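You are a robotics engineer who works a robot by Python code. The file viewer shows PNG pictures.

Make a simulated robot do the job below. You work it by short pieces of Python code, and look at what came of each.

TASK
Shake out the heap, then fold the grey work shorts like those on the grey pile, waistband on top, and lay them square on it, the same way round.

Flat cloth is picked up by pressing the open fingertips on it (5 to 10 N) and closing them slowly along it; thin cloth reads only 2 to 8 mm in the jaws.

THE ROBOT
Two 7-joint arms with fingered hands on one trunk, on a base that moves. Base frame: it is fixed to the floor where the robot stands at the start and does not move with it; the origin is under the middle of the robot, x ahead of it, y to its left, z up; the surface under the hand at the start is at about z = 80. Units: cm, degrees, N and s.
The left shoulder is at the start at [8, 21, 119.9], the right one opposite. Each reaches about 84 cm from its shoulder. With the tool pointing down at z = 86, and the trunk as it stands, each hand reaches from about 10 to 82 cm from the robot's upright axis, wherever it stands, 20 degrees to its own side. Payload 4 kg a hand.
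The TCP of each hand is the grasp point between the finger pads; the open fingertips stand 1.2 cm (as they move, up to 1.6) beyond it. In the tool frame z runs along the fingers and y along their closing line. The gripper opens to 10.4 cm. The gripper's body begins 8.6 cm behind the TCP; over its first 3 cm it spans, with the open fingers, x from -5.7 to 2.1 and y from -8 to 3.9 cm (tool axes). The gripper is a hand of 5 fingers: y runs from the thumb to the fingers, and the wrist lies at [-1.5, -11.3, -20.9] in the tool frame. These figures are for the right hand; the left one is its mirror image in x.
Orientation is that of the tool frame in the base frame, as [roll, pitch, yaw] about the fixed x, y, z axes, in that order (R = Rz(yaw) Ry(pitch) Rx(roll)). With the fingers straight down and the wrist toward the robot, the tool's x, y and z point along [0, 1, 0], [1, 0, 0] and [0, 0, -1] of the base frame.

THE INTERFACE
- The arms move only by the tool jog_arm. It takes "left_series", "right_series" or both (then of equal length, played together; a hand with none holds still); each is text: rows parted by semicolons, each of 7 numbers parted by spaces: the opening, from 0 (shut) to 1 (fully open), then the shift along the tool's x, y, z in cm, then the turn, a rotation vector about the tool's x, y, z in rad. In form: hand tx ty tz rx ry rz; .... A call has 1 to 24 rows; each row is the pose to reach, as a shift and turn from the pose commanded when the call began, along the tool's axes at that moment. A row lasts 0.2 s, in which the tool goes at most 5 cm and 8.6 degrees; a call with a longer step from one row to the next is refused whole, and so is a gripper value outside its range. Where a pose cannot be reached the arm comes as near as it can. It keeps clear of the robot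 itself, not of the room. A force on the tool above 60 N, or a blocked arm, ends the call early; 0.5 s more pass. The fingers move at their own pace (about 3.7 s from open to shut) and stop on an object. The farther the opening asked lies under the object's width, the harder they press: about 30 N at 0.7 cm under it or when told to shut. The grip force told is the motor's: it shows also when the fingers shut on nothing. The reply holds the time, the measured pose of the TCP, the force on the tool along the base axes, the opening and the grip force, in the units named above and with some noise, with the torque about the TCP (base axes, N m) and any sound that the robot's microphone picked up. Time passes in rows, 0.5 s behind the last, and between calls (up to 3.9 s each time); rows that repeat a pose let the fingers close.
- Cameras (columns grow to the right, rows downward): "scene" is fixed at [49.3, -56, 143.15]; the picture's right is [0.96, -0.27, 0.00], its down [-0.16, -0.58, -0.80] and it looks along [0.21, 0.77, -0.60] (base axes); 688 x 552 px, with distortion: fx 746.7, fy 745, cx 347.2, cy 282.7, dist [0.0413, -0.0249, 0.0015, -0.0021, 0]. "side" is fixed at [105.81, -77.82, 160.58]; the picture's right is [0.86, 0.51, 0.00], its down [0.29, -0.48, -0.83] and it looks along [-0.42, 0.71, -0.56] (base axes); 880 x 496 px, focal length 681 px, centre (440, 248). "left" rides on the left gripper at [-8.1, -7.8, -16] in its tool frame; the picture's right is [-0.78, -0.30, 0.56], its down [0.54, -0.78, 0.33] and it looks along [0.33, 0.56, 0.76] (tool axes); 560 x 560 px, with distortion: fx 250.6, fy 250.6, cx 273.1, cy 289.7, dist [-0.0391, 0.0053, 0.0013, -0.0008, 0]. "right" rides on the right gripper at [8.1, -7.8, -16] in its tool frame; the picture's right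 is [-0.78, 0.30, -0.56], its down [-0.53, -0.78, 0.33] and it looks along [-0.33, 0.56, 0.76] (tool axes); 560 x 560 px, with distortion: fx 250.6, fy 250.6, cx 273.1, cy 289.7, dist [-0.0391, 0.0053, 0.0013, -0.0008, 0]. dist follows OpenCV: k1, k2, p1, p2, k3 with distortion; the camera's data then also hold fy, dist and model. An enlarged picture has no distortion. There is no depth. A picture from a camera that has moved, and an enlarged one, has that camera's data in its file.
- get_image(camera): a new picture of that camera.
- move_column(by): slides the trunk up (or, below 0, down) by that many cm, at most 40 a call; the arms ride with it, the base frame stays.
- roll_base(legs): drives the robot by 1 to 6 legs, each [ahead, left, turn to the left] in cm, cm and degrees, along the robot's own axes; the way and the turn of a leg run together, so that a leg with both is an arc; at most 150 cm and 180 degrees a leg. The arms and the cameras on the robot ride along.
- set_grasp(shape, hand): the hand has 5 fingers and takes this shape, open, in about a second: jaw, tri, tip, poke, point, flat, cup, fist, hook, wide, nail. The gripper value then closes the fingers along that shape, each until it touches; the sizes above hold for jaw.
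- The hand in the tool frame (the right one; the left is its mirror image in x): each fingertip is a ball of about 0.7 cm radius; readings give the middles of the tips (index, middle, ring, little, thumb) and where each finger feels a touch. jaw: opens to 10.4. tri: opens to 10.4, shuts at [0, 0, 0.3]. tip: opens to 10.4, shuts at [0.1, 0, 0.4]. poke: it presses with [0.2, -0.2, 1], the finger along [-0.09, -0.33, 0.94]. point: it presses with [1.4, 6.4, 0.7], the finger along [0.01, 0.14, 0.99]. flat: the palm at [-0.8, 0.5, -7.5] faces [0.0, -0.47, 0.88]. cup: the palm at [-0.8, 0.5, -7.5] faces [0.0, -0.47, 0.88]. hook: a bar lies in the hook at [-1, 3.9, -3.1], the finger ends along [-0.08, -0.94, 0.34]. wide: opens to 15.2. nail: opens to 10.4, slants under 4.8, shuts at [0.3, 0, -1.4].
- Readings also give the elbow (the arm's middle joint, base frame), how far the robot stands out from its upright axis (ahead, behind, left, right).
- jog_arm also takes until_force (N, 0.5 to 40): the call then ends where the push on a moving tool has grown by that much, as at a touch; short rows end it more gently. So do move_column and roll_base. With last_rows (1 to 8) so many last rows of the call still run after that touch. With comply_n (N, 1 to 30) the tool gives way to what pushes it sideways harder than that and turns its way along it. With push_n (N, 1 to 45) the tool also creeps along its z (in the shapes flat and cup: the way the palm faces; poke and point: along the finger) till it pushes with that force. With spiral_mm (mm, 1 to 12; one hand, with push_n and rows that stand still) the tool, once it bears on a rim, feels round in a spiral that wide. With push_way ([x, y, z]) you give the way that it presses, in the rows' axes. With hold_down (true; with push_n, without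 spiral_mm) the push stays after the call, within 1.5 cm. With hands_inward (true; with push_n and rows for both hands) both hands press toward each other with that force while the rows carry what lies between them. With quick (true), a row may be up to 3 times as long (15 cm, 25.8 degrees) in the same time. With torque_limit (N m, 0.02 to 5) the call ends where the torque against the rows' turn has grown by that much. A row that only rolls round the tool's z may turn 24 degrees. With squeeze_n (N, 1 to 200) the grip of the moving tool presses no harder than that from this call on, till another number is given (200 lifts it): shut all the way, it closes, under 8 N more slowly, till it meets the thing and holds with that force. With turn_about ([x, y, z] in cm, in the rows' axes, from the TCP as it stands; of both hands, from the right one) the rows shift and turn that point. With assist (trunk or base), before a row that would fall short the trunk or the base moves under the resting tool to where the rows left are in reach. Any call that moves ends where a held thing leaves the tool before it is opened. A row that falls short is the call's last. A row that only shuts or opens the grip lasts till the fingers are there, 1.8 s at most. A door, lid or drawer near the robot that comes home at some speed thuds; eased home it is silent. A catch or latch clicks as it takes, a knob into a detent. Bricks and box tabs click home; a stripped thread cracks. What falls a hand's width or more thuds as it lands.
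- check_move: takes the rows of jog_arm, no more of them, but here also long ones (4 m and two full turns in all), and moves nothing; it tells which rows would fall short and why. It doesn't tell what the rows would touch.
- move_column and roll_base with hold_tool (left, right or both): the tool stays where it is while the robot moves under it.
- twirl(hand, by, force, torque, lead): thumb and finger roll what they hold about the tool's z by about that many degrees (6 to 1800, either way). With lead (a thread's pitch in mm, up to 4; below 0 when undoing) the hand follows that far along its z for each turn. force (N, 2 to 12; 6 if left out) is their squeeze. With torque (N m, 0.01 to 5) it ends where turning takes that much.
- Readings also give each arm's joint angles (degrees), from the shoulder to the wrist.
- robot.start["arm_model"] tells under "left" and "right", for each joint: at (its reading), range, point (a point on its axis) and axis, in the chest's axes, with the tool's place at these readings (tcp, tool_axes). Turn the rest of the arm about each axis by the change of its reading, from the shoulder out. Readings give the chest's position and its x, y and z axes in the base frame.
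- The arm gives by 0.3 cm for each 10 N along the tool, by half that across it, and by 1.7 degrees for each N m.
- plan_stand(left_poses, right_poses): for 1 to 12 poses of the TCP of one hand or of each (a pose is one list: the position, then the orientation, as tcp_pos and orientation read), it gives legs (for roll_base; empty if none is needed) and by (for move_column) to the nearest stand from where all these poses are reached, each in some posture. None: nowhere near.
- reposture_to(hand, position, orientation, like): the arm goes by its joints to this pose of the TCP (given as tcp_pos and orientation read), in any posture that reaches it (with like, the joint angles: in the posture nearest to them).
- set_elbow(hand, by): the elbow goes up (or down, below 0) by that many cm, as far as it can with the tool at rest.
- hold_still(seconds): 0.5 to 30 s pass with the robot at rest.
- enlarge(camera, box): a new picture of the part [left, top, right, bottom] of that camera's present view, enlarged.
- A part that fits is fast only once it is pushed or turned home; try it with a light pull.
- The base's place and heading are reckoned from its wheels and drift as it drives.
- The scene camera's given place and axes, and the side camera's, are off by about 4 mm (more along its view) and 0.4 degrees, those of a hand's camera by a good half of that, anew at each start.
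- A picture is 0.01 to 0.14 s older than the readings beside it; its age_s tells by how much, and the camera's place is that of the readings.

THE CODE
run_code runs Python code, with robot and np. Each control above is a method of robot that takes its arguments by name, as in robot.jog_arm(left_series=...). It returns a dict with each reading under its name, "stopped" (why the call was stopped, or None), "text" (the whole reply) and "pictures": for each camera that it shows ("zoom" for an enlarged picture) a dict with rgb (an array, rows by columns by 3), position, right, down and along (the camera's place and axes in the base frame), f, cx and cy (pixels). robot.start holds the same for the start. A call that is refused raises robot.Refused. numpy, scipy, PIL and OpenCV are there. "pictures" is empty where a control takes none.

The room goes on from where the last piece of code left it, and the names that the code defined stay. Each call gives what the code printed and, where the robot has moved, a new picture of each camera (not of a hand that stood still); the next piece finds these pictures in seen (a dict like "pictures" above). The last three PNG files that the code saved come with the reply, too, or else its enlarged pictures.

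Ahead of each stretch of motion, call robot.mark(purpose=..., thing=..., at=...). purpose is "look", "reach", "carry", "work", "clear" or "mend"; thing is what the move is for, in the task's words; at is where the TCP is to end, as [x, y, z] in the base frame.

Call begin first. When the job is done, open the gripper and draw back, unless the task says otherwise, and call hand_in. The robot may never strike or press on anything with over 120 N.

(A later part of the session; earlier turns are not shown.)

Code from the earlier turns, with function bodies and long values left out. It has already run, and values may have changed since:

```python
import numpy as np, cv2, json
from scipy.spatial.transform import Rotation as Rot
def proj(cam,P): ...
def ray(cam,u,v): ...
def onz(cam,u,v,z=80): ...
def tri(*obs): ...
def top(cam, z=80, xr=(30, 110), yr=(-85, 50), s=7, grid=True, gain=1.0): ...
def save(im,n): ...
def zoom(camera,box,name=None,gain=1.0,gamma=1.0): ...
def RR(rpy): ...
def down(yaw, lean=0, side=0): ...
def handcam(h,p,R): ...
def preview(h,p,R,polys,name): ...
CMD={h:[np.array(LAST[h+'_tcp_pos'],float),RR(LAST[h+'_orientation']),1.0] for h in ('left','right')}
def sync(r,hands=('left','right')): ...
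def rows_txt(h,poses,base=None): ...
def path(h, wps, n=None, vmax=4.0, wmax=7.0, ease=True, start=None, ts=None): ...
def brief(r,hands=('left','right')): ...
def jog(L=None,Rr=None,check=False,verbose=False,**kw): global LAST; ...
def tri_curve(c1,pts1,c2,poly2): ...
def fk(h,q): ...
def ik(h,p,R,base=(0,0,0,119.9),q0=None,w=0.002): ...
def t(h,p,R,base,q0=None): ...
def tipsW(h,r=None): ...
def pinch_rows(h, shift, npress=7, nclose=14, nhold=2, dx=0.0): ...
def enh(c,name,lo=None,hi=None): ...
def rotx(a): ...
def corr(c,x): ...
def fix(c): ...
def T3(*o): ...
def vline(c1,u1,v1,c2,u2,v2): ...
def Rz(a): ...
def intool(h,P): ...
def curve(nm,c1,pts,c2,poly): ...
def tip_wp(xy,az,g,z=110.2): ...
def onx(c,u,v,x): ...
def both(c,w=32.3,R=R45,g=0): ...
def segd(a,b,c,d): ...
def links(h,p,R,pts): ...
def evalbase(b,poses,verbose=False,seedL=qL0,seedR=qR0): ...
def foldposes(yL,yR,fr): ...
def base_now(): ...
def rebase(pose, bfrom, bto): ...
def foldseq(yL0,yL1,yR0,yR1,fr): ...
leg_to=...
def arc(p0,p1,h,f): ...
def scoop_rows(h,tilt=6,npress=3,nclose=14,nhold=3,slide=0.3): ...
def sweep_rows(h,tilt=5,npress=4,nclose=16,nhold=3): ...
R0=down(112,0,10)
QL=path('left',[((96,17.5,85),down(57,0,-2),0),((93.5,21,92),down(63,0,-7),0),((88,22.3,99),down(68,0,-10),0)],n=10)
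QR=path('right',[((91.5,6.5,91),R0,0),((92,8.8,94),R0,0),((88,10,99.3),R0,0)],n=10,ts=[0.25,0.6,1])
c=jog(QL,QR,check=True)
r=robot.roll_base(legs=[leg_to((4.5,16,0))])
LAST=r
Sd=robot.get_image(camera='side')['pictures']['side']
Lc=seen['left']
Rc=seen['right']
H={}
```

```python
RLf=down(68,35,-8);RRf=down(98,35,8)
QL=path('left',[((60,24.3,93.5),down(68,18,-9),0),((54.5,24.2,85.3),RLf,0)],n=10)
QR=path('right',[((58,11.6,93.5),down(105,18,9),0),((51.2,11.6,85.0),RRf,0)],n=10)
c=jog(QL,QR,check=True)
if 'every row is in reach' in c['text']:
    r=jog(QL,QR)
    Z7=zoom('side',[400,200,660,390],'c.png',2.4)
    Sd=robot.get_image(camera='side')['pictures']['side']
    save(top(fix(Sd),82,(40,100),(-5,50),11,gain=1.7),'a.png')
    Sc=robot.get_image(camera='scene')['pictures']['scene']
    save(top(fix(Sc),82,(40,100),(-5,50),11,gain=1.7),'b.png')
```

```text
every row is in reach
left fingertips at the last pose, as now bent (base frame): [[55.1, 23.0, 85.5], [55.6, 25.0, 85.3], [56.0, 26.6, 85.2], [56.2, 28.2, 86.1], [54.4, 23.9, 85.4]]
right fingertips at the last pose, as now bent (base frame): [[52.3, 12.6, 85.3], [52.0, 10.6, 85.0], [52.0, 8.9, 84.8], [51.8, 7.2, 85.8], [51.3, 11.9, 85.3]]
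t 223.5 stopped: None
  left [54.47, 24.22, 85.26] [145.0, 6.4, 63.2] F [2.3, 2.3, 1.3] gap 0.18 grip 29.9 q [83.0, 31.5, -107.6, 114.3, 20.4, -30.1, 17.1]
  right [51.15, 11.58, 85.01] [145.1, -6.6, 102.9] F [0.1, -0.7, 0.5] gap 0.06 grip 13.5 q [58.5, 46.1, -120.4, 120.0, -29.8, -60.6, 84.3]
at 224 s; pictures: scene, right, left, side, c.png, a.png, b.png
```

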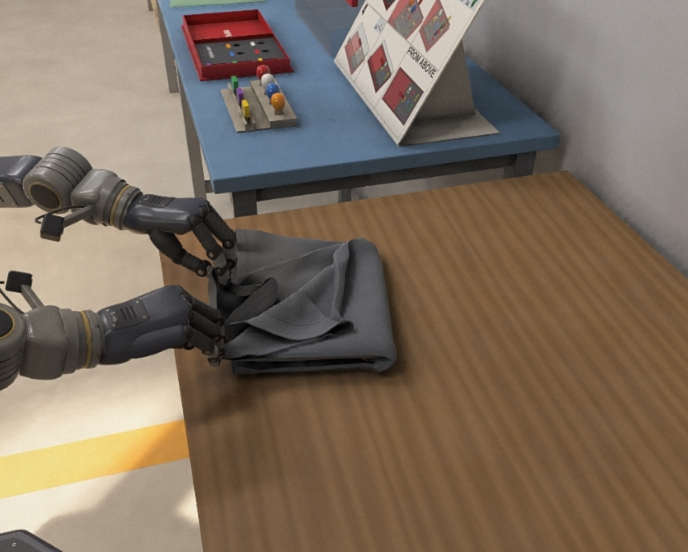

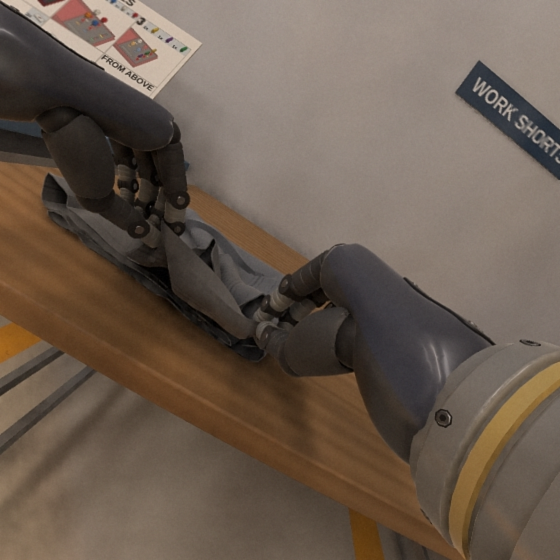

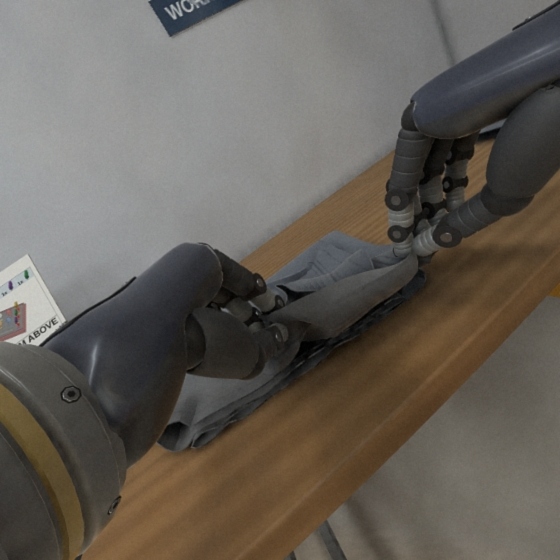

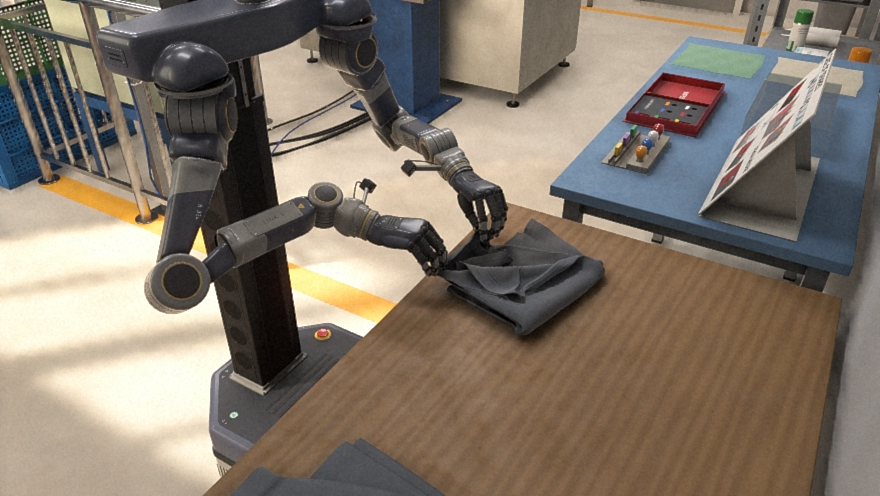

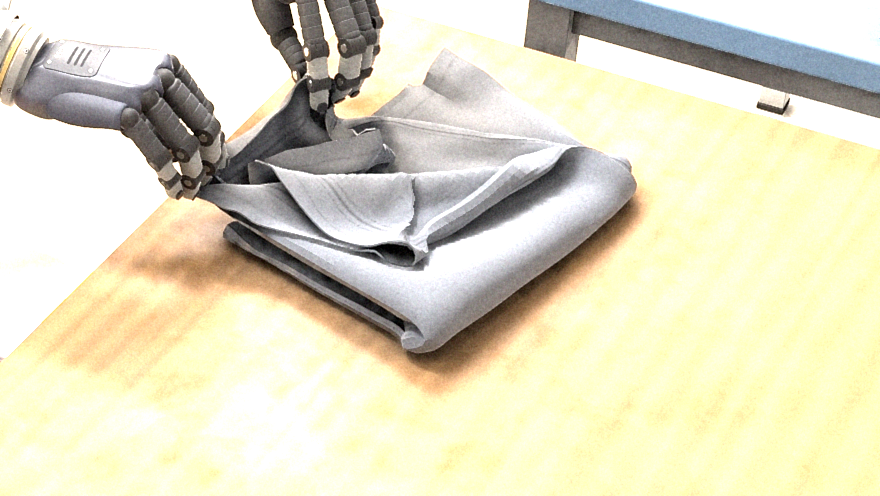

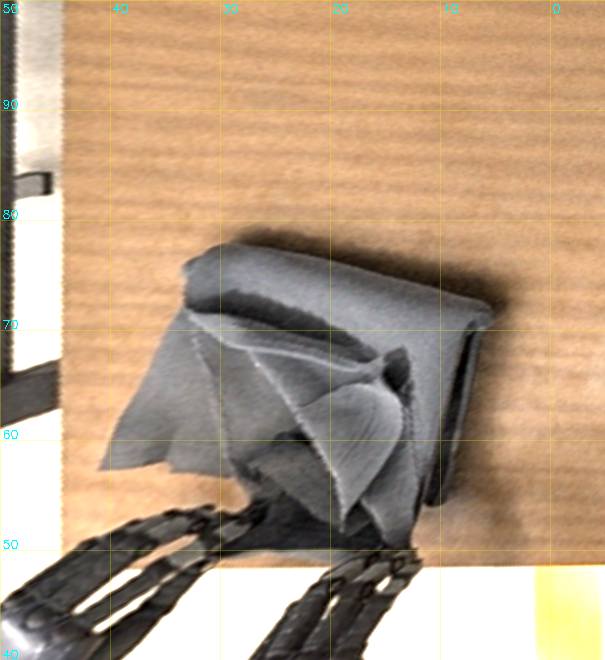

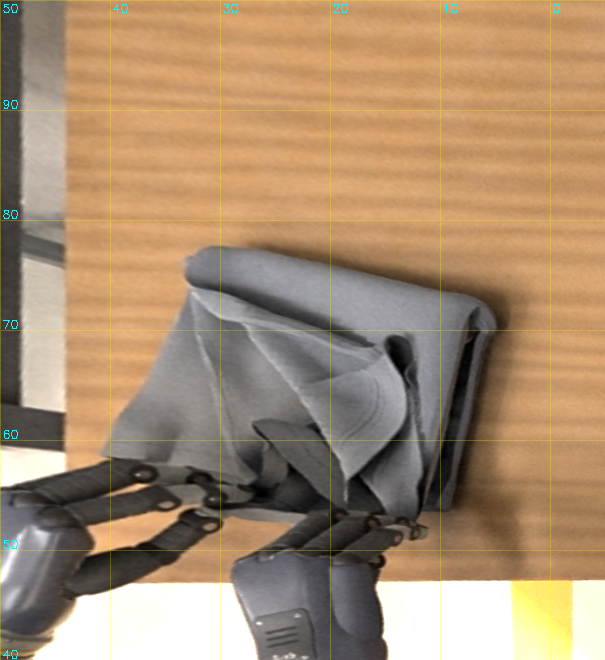

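```python
pl,Rl,_=CMD['left'];pr,Rr0,_=CMD['right']
seq=[(0.12,-0.5,-0.2),(0.25,-1.3,-0.5),(0.36,-2.6,-0.8),(0.42,-4.3,-0.9),(0.45,-6,0),(0.45,-7,2.5),(0.45,-6.5,6),(0.45,-5.5,9)]
QL=[(pl+[x,-0.12*x,z],Rl*Rot.from_rotvec([np.radians(max(z,0)*1.2),0,0]),g) for g,x,z in seq];QR=[(pr+[x*0.8,-0.1*x,z],Rr0*Rot.from_rotvec([np.radians(max(z,0)*1.2),0,0]),g) for g,x,z in seq]
c=jog(QL,QR,check=True)
if 'every row is in reach' in c['text']:
    robot.mark(purpose='clear',thing='waistband of the grey work shorts',at=list(map(float,QR[-1][0])))
    r=jog(QL,QR)
    Z7=zoom('side',[400,200,630,350],'c.png',2.4)
    Z8=zoom('scene',[170,210,420,390],'b.png',2.2)
    Sc=robot.get_image(camera='scene')['pictures']['scene']
    save(top(fix(Z8),83,(40,85),(0,45),16,gain=1.9),'a.png')
```

```text
every row is in reach
left fingertips at the last pose, as now bent (base frame): [[49.5, 23.6, 94.3], [50.0, 25.7, 94.2], [50.5, 27.2, 94.1], [50.9, 28.7, 95.1], [49.0, 24.6, 94.4]]
right fingertips at the last pose, as now bent (base frame): [[48.0, 13.2, 94.1], [47.6, 11.2, 93.9], [47.6, 9.4, 93.8], [47.7, 7.8, 94.8], [46.9, 12.4, 94.2]]
t 225.8 stopped: None
  left [48.9, 24.9, 94.27] [155.6, 6.5, 63.3] F [0.7, 0.9, -0.3] gap 4.47 grip 0.1 q [66.9, 51.4, -87.4, 132.3, 33.5, -60.6, 35.1]
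  right [46.74, 12.17, 93.98] [155.8, -6.6, 102.8] F [0.6, -1.9, -0.9] gap 4.53 grip 0.1 q [40.7, 44.3, -88.3, 135.5, 0.7, -88.1, 59.4]
at 226 s; pictures: scene, right, left, side, c.png, b.png, a.png
```

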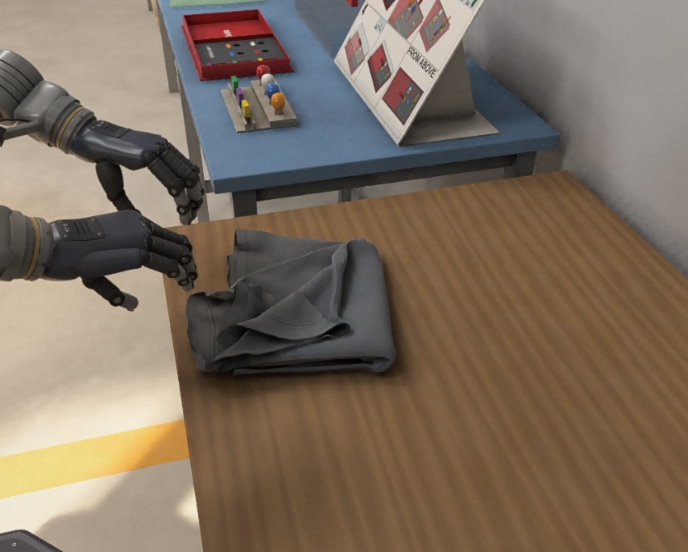

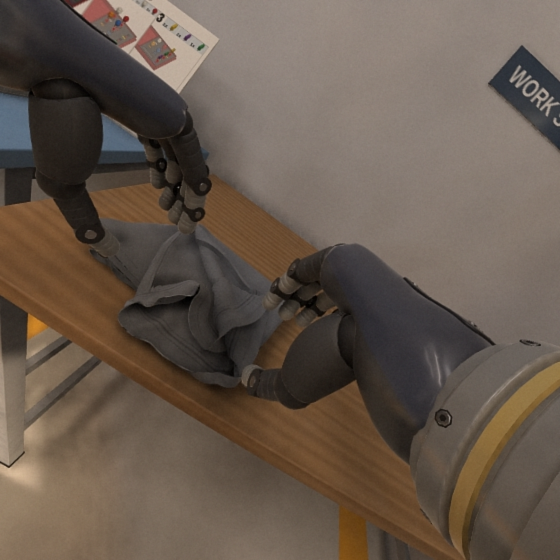

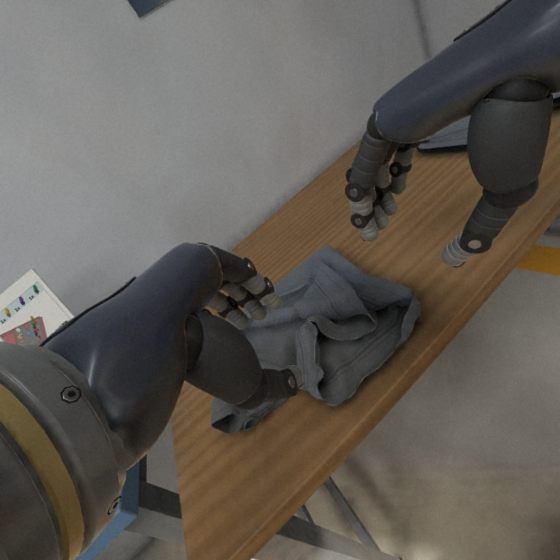

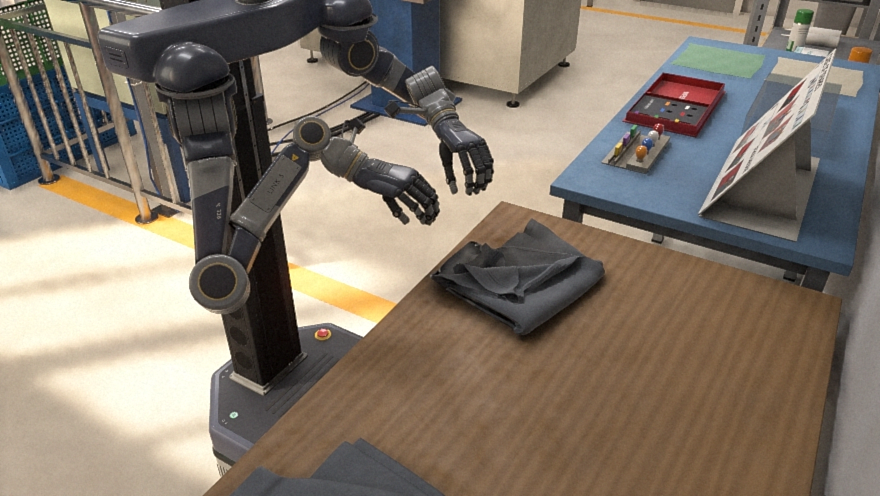

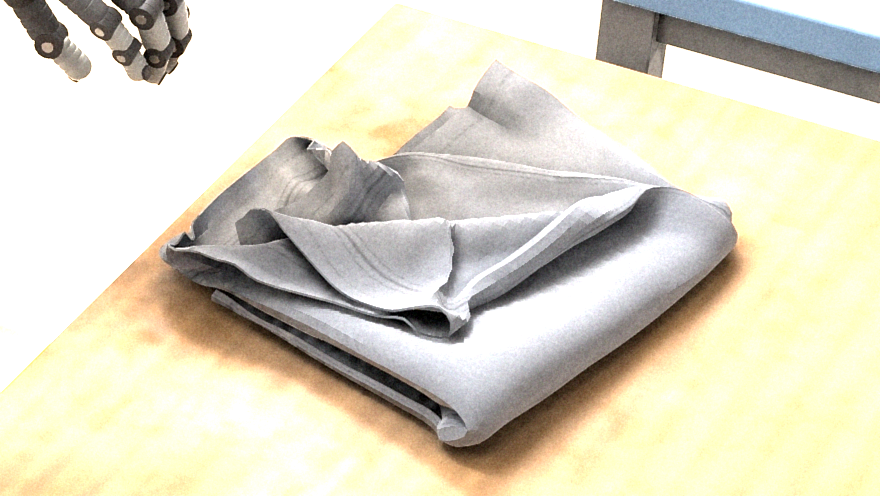

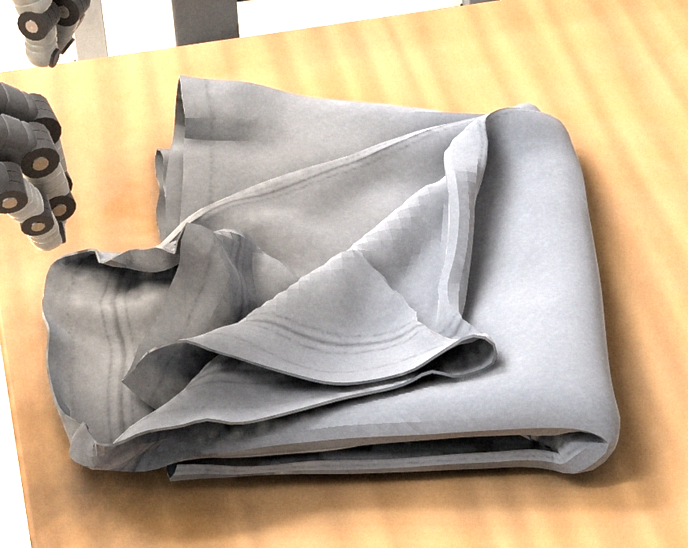

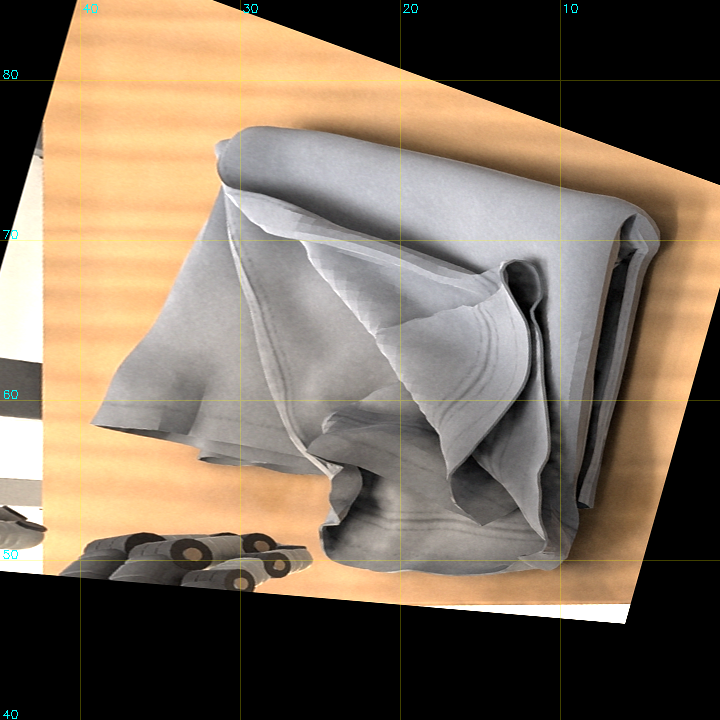

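```python
import inspect
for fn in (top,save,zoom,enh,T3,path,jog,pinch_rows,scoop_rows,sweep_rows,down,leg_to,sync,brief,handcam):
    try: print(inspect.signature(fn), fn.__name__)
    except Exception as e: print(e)
P={}
for c in ('scene','side','left','right'):
    r=robot.get_image(camera=c); P[c]=r['pictures'][c]
print(r['text'][:1500])
from PIL import Image
Image.fromarray(P['left']['rgb']).resize((1120,1120),Image.LANCZOS).save('l.png')
Image.fromarray(P['right']['rgb']).resize((1120,1120),Image.LANCZOS).save('r.png')
Image.fromarray(P['side']['rgb']).save('s.png')
```

```text
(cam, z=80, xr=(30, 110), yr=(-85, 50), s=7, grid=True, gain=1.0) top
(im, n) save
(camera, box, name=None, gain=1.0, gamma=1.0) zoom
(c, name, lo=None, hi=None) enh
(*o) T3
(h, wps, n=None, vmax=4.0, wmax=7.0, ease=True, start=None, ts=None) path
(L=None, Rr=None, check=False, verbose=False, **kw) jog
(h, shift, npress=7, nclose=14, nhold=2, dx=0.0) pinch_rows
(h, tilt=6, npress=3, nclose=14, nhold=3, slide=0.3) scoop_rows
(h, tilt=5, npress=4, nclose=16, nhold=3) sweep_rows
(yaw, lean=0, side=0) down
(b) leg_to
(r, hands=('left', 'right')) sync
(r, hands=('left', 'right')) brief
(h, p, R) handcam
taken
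at 226 s; pictures: l.png, r.png, s.png
```

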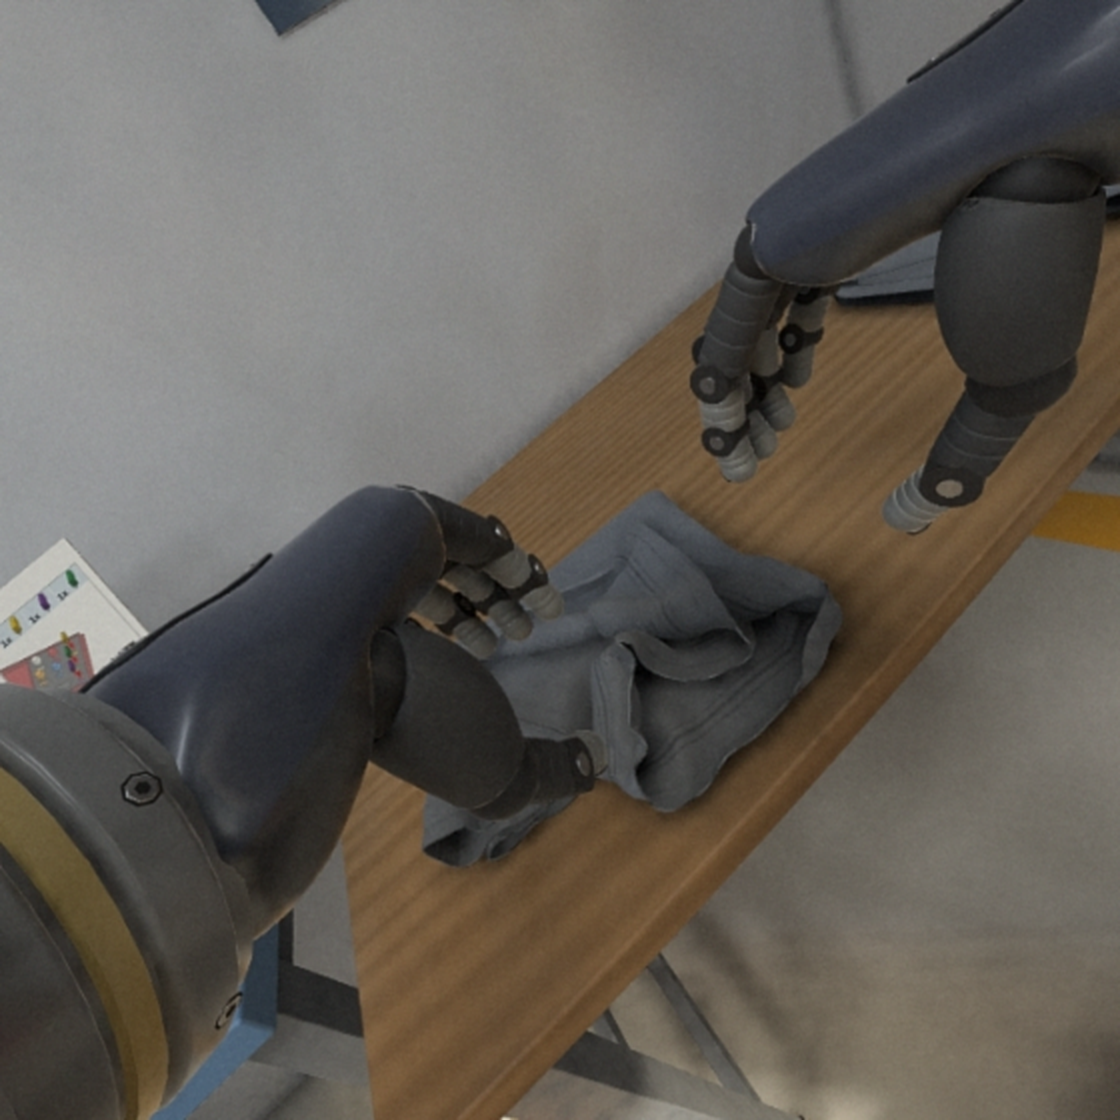

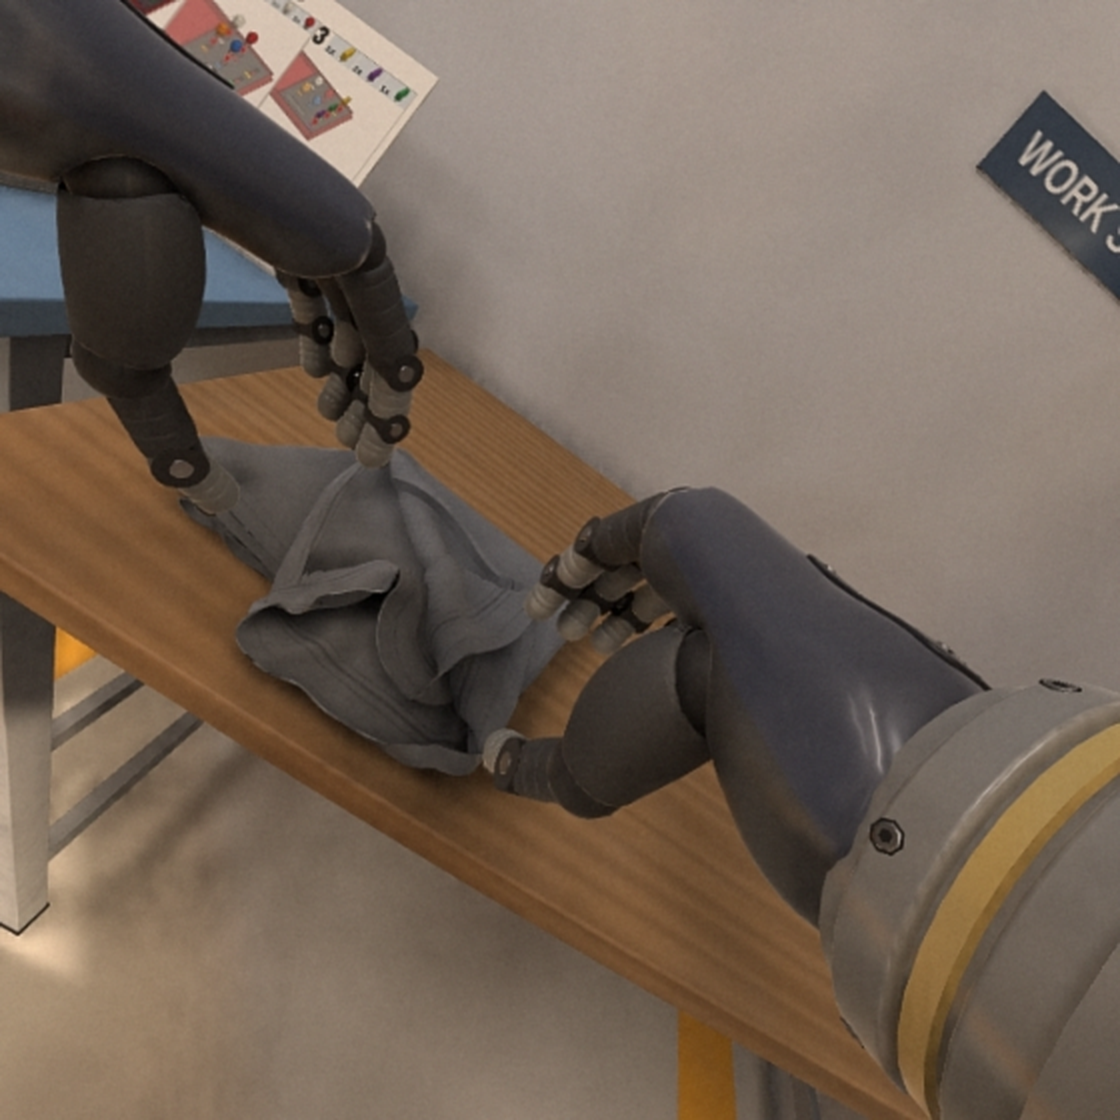

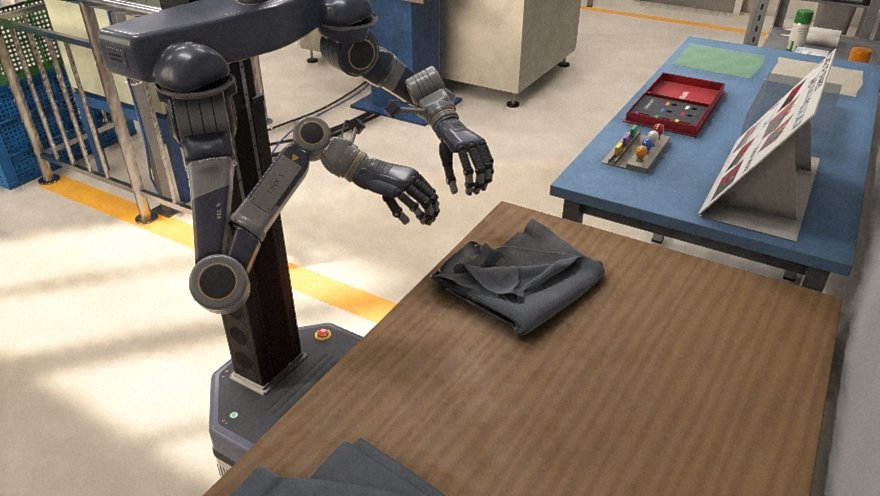

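```python
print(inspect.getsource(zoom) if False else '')
Zs=zoom('side',[420,205,620,345],'zs.png',gain=1.8)
Image.fromarray(P['scene']['rgb']).save('sc.png')
for p in [(49,9,81),(77,32,82),(72,5,82),(57,38,81)]:
    print(proj(fix(P['scene']),np.array(p,float)))
Zl=zoom('left',[200,225,440,445],'zl.png',gain=1.7)
Zr=zoom('right',[80,200,300,400],'zr.png',gain=1.7)
print(type(Zs), Zs.keys() if isinstance(Zs,dict) else None)
```

```text
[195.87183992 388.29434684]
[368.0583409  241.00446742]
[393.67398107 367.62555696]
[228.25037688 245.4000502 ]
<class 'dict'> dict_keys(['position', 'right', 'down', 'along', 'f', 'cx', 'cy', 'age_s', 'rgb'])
at 226 s; pictures: sc.png, zl.png, zr.png
```

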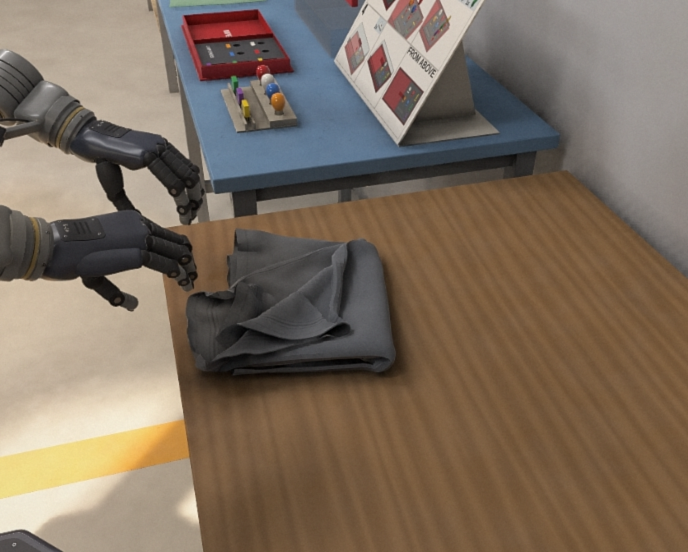

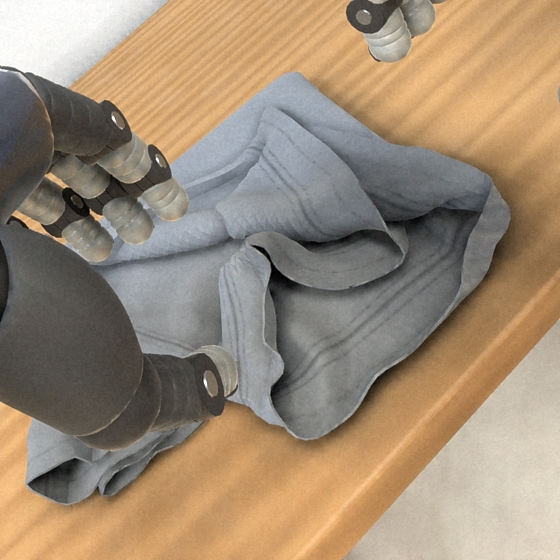

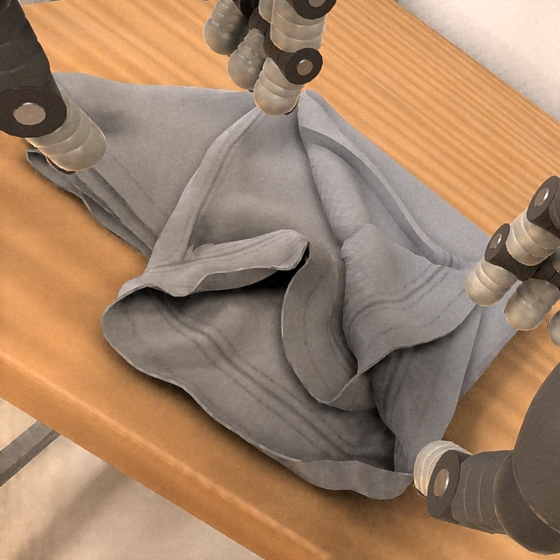

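```python
Zs=zoom('side',[420,205,620,345],'zs.png',gain=1.8)
Zc=zoom('scene',[175,210,410,390],'zc.png',gain=2.0)
for Z,n in ((Zs,'zs.png'),(Zc,'zc.png')):
    im=Image.open(n); print(im.size); im.resize((im.size[0]*3//2,im.size[1]*3//2),Image.LANCZOS).save(n)
```

```text
(880, 496)
(688, 548)
at 226 s; pictures: zs.png, zc.png
```

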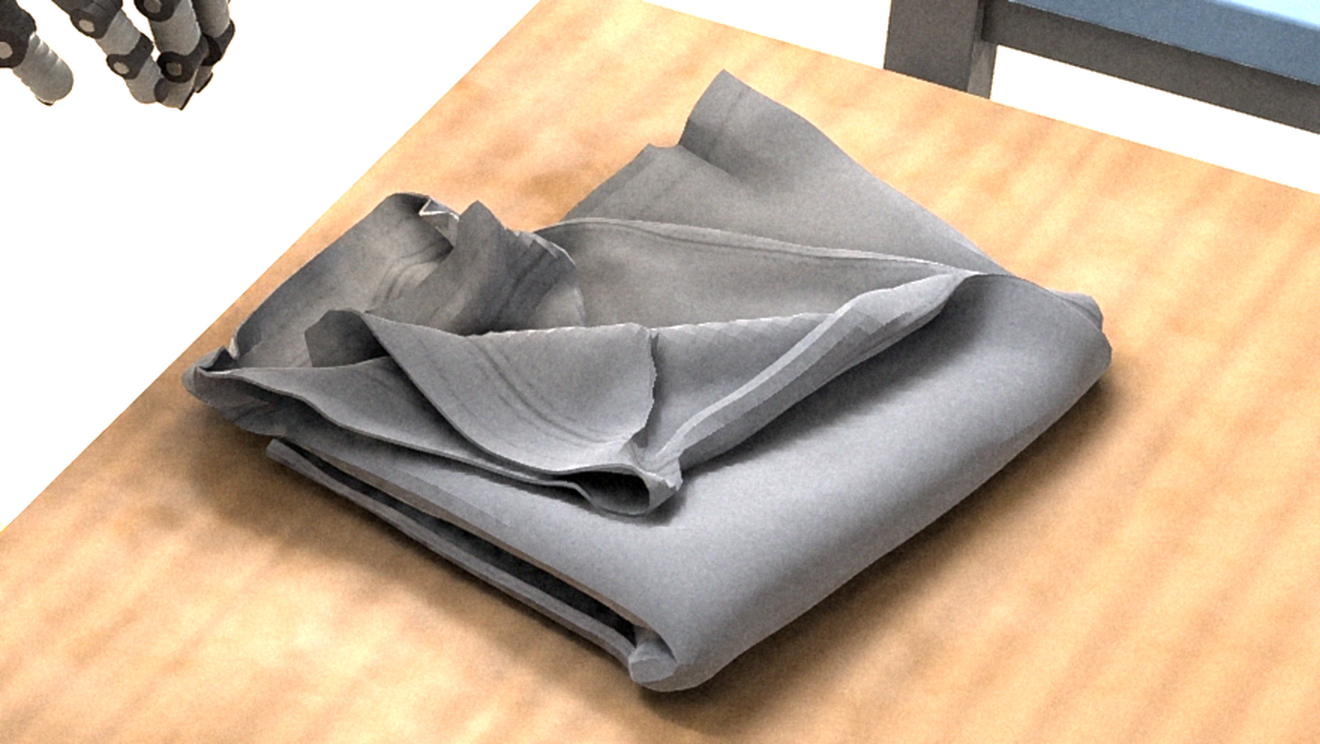

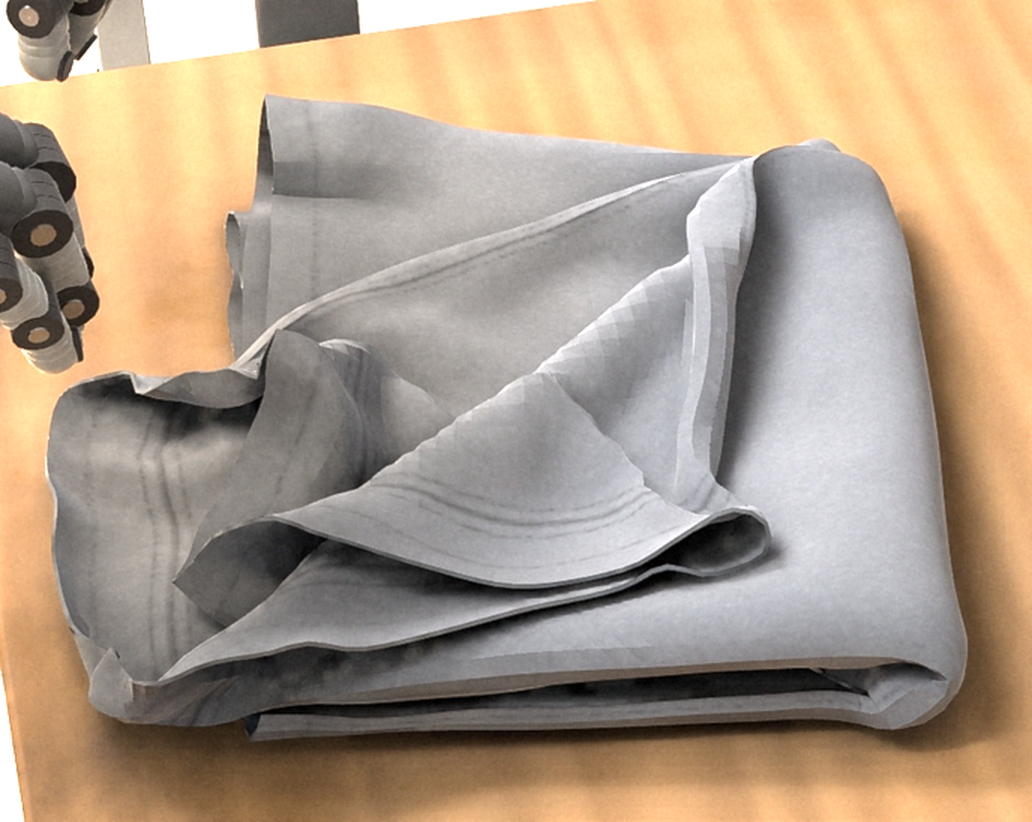

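```python
def zs_(u,v): return (Zs,u/1.5,v/1.5)
def zc_(u,v): return (Zc,u/1.5,v/1.5)
def zl_(u,v): return (Zl,u,v)
def zr_(u,v): return (Zr,u,v)
pts={
'A loop tip':[zc_(770,535),zs_(680,485)],
'A loop top':[zc_(735,508),zs_(630,466)],
'A loop bot':[zc_(715,577),zs_(630,515)],
'A seam start':[zc_(712,478),zs_(678,460)],
'flap3 corner':[zc_(547,373),zs_(648,328),zl_(222,208),zr_(352,228)],
'hip':[zc_(752,158),zs_(965,272)],
'B':[zc_(275,517),zs_(360,312),zl_(388,230),zr_(358,375)],
'B2':[zc_(175,582),zs_(308,335)],
'C':[zc_(278,330),zs_(477,200),zl_(245,243),zr_(303,238)],
'D':[zc_(135,378),zs_(425,197)],
'D2':[zl_(280,362),zr_(165,290)],
'L1 left':[zl_(305,438),zr_(103,322)],
'ctr':[zc_(110,655),zs_(228,350)],
'ctr2':[zl_(492,178),zr_(408,478)],
'seam mid':[zc_(692,212),zs_(860,295)],
'roll R':[zc_(905,728),zs_(665,690)],
'hem R':[zc_(250,738),zs_(268,450)],
'hem L top':[zc_(267,97),zs_(723,70)],
'hem L2':[zc_(230,212),zs_(648,145)],
}
for k,o in pts.items():
    print(k, T3(*o))
```

```text
A loop tip (array([68.61, 12.11, 83.82]), [0.52, 0.52])
A loop top (array([67.36, 11.  , 85.4 ]), [0.08, 0.08])
A loop bot (array([67.  , 12.01, 82.31]), [0.21, 0.21])
A seam start (array([67.64, 14.53, 83.52]), [0.02, 0.02])
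flap3 corner (array([63.75, 19.88, 84.06]), [0.28, 0.29, 0.43, 0.55])
hip (array([72.61, 28.12, 84.98]), [0.0, 0.0])
B (array([54.28, 15.25, 83.8 ]), [1.02, 0.68, 0.91, 0.64])
B2 (array([52.24, 15.69, 82.37]), [0.08, 0.08])
C (array([56.38, 20.9 , 86.71]), [0.12, 0.08, 0.17, 0.12])
D (array([52.28, 24.54, 83.25]), [0.2, 0.2])
D2 (array([51.62, 23.93, 83.95]), [0.24, 0.24])
L1 left (array([50.21, 25.42, 81.2 ]), [0.08, 0.08])
ctr (array([50.12, 13.44, 82.22]), [0.18, 0.18])
ctr2 (array([50.45, 10.46, 83.96]), [0.28, 0.28])
seam mid (array([69.87, 25.04, 85.15]), [0.24, 0.24])
roll R (array([70.99,  6.65, 80.29]), [0.18, 0.18])
hem R (array([53.45, 10.66, 80.77]), [0.17, 0.17])
hem L top (array([58.45, 38.32, 83.63]), [0.12, 0.12])
hem L2 (array([56.57, 35.69, 80.96]), [0.06, 0.06])
at 226 s; pictures: none, as the robot has not moved
```

```python
print(CMD['left'][0],CMD['left'][2],CMD['right'][0])
import dis
print(path.__doc__, jog.__doc__)
Rg=down(70,0,0)
rowsL=path('left',[(np.array([62,16.5,92.]),down(68,8,0),0.42),(np.array([67.0,12.9,87.5]),Rg,0.42),(np.array([67.0,12.9,83.9]),Rg,0.42)])
print(len(rowsL))
for r_ in rowsL: print(np.round(r_[0],1),r_[2])
c=jog(rowsL,None,check=True); print(c['text'] if isinstance(c,dict) else c)
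end=path('left',[(np.array([67.0,12.9,86]),Rg,0.42),(np.array([60,20,96.]),down(50,10,0),0.42),(np.array([53,27,85.]),down(30,25,0),0.42)],n=12)
c=jog(end,None,check=True); print(c['text'] if isinstance(c,dict) else c)
print({k:v for k,v in LAST.items() if k not in('pictures','text')})
```

```text
[49.   24.86 94.3 ] 0.45 [46.8  12.15 94.  ]
None None
10
[49.8 24.4 94.3] 0.44838878090520595
[52.1 23.  94.2] 0.4435551236208238
[55.  21.1 93.8] 0.43711024724164754
[57.8 19.3 93.2] 0.43066537086247125
[60.4 17.6 92.5] 0.424220494483295
[62.9 15.9 91.6] 0.42
[65.7 13.8 89.8] 0.42
[67.  12.9 87.3] 0.42
[67.  12.9 84.8] 0.42
[67.  12.9 83.9] 0.42
every row is in reach
left fingertips at the last pose, as now bent (base frame): [[69.6, 11.3, 83.5], [70.2, 12.9, 83.5], [70.8, 14.5, 83.9], [71.5, 15.8, 85.1], [64.1, 14.0, 83.6]]
every row is in reach
left fingertips at the last pose, as now bent (base frame): [[69.6, 11.3, 83.5], [70.2, 12.9, 83.5], [70.8, 14.5, 83.9], [71.5, 15.8, 85.1], [64.1, 14.0, 83.6]]
every row is in reach
left fingertips at the last pose, as now bent (base frame): [[53.9, 24.2, 85.9], [55.4, 25.1, 85.9], [56.8, 26.0, 86.3], [57.9, 27.0, 87.5], [51.6, 29.4, 83.4]]
every row is in reach
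left fingertips at the last pose, as now bent (base frame): [[53.9, 24.2, 85.9], [55.4, 25.1, 85.9], [56.8, 26.0, 86.3], [57.9, 27.0, 87.5], [51.6, 29.4, 83.4]]
{'stopped': None, 'time_s': 225.8, 'left_tcp_pos': [48.9, 24.9, 94.27], 'left_orientation': [155.6, 6.5, 63.3], 'left_ft_force': [0.7, 0.9, -0.3], 'left_ft_torque': [0.01, -0.34, -0.28], 'left_finger_gap': 4.47, 'left_grasp_force': 0.1, 'left_shape': 'jaw', 'left_fingertips': [[-0.63, 3.04, 0.39], [1.14, 2.98, 0.41], [2.73, 3.13, -0.01], [4.29, 3.33, -1.21], [-0.06, -3.08, 0.26]], 'left_joint angles': [66.9, 51.4, -87.4, 132.3, 33.5, -60.6, 35.1], 'left_elbow': [20.3, 59.4, 94.2], 'right_tcp_pos': [46.74, 12.17, 93.98], 'right_orientation': [155.8, -6.6, 102.8], 'right_ft_force': [0.6, -1.9, -0.9], 'right_ft_torque': [0.26, -0.06, 0.2], 'right_finger_gap': 4.53, 'right_grasp_force': 0.1, 'right_shape': 'jaw', 'right_fingertips': [[0.6, 3.03, 0.5], [-1.19, 3.12, 0.42], [-2.72, 3.09, 0.08], [-4.26, 3.28, -1.23], [-0.04, -3.11, 0.22]], 'right_joint angles': [40.7, 44.3, -88.3, 135.5, 0.7, -88.1, 59.4], 'right_elbow': [27.8, -20.1, 91.5], "left joints allow a turn about the tool's z of": [230.0, -50.0], "right joints allow a turn about the tool's z of": [30.0, -260.0], 'trunk travel left (down, up)': [-50.5, 33.5], 'robot x, y, heading': [5.2, 15.75, -0.1], 'stands out': [49.0, 27.0, 51.0, 44.0], 'chest position': [5.37, 16.04, 113.01], 'chest axes': [[1.0, 0.0037, -0.0024], [-0.0037, 1.0, -0.0004], [0.0024, 0.0004, 1.0]]}
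at 226 s; pictures: scene, side
```

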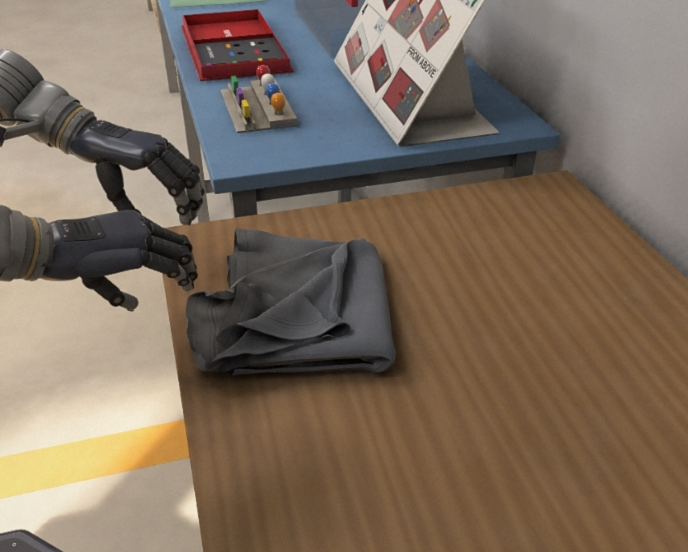

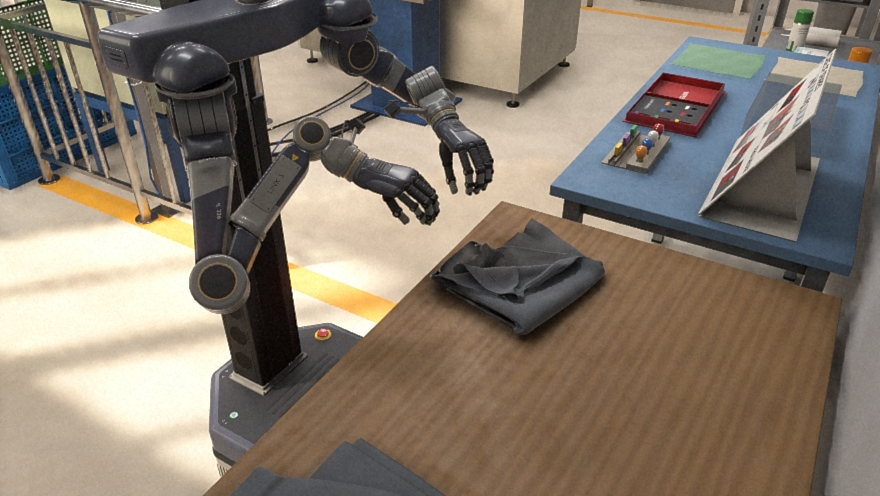

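```python
robot.mark(purpose="mend",thing="turned-back waist corner of the grey work shorts",at=[67.0,12.9,83.9])
rowsL=path('left',[(np.array([62,16.5,92.]),down(68,8,0),0.44),(np.array([67.0,12.9,88.]),Rg,0.44),(np.array([67.0,12.9,84.0]),Rg,0.44)],n=13)
rowsR=path('right',[(np.array([52,-3,95.]),down(105,15,0),0.55)],n=8)
rowsR+= [rowsR[-1]]*(len(rowsL)-len(rowsR))
c=jog(rowsL,rowsR,check=True); print(c['text'] if isinstance(c,dict) else c)
r=jog(rowsL,rowsR); brief(r)
Zs=zoom('side',[420,205,620,345],'zs.png',gain=1.8)
Zc=zoom('scene',[175,210,410,390],'zc.png',gain=2.0)
Zl=zoom('left',[170,190,390,410],'zl.png',gain=1.7)
```

```text
every row is in reach
left fingertips at the last pose, as now bent (base frame): [[69.6, 11.3, 83.6], [70.2, 12.9, 83.6], [70.8, 14.5, 84.0], [71.5, 15.8, 85.2], [64.1, 14.0, 83.7]]
right fingertips at the last pose, as now bent (base frame): [[54.7, -1.7, 95.4], [55.2, -3.3, 95.4], [55.5, -4.9, 95.8], [55.8, -6.4, 97.0], [49.1, -3.8, 93.9]]
every row is in reach
left fingertips at the last pose, as now bent (base frame): [[69.6, 11.3, 83.6], [70.2, 12.9, 83.6], [70.8, 14.5, 84.0], [71.5, 15.8, 85.2], [64.1, 14.0, 83.7]]
right fingertips at the last pose, as now bent (base frame): [[54.7, -1.7, 95.4], [55.2, -3.3, 95.4], [55.5, -4.9, 95.8], [55.8, -6.4, 97.0], [49.1, -3.8, 93.9]]
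t 229.6 stopped: None
  left [66.99, 12.9, 84.02] [180.0, -0.1, 70.0] F [1.6, -1.4, -1.1] gap 4.47 grip 0.0 q [8.3, 67.8, -72.5, 66.3, 41.3, -65.1, 36.5]
  right [51.99, -3.07, 95.04] [164.8, -0.2, 104.8] F [-0.8, -2.1, -1.4] gap 5.58 grip 0.1 q [68.5, 58.0, -73.9, 126.7, 43.8, -74.9, 29.9]
t 229.6 stopped: None
  left [66.99, 12.9, 84.02] [180.0, -0.1, 70.0] F [1.6, -1.4, -1.1] gap 4.47 grip 0.0 q [8.3, 67.8, -72.5, 66.3, 41.3, -65.1, 36.5]
  right [51.99, -3.07, 95.04] [164.8, -0.2, 104.8] F [-0.8, -2.1, -1.4] gap 5.58 grip 0.1 q [68.5, 58.0, -73.9, 126.7, 43.8, -74.9, 29.9]
at 230 s; pictures: scene, right, left, side, zs.png, zc.png, zl.png
```

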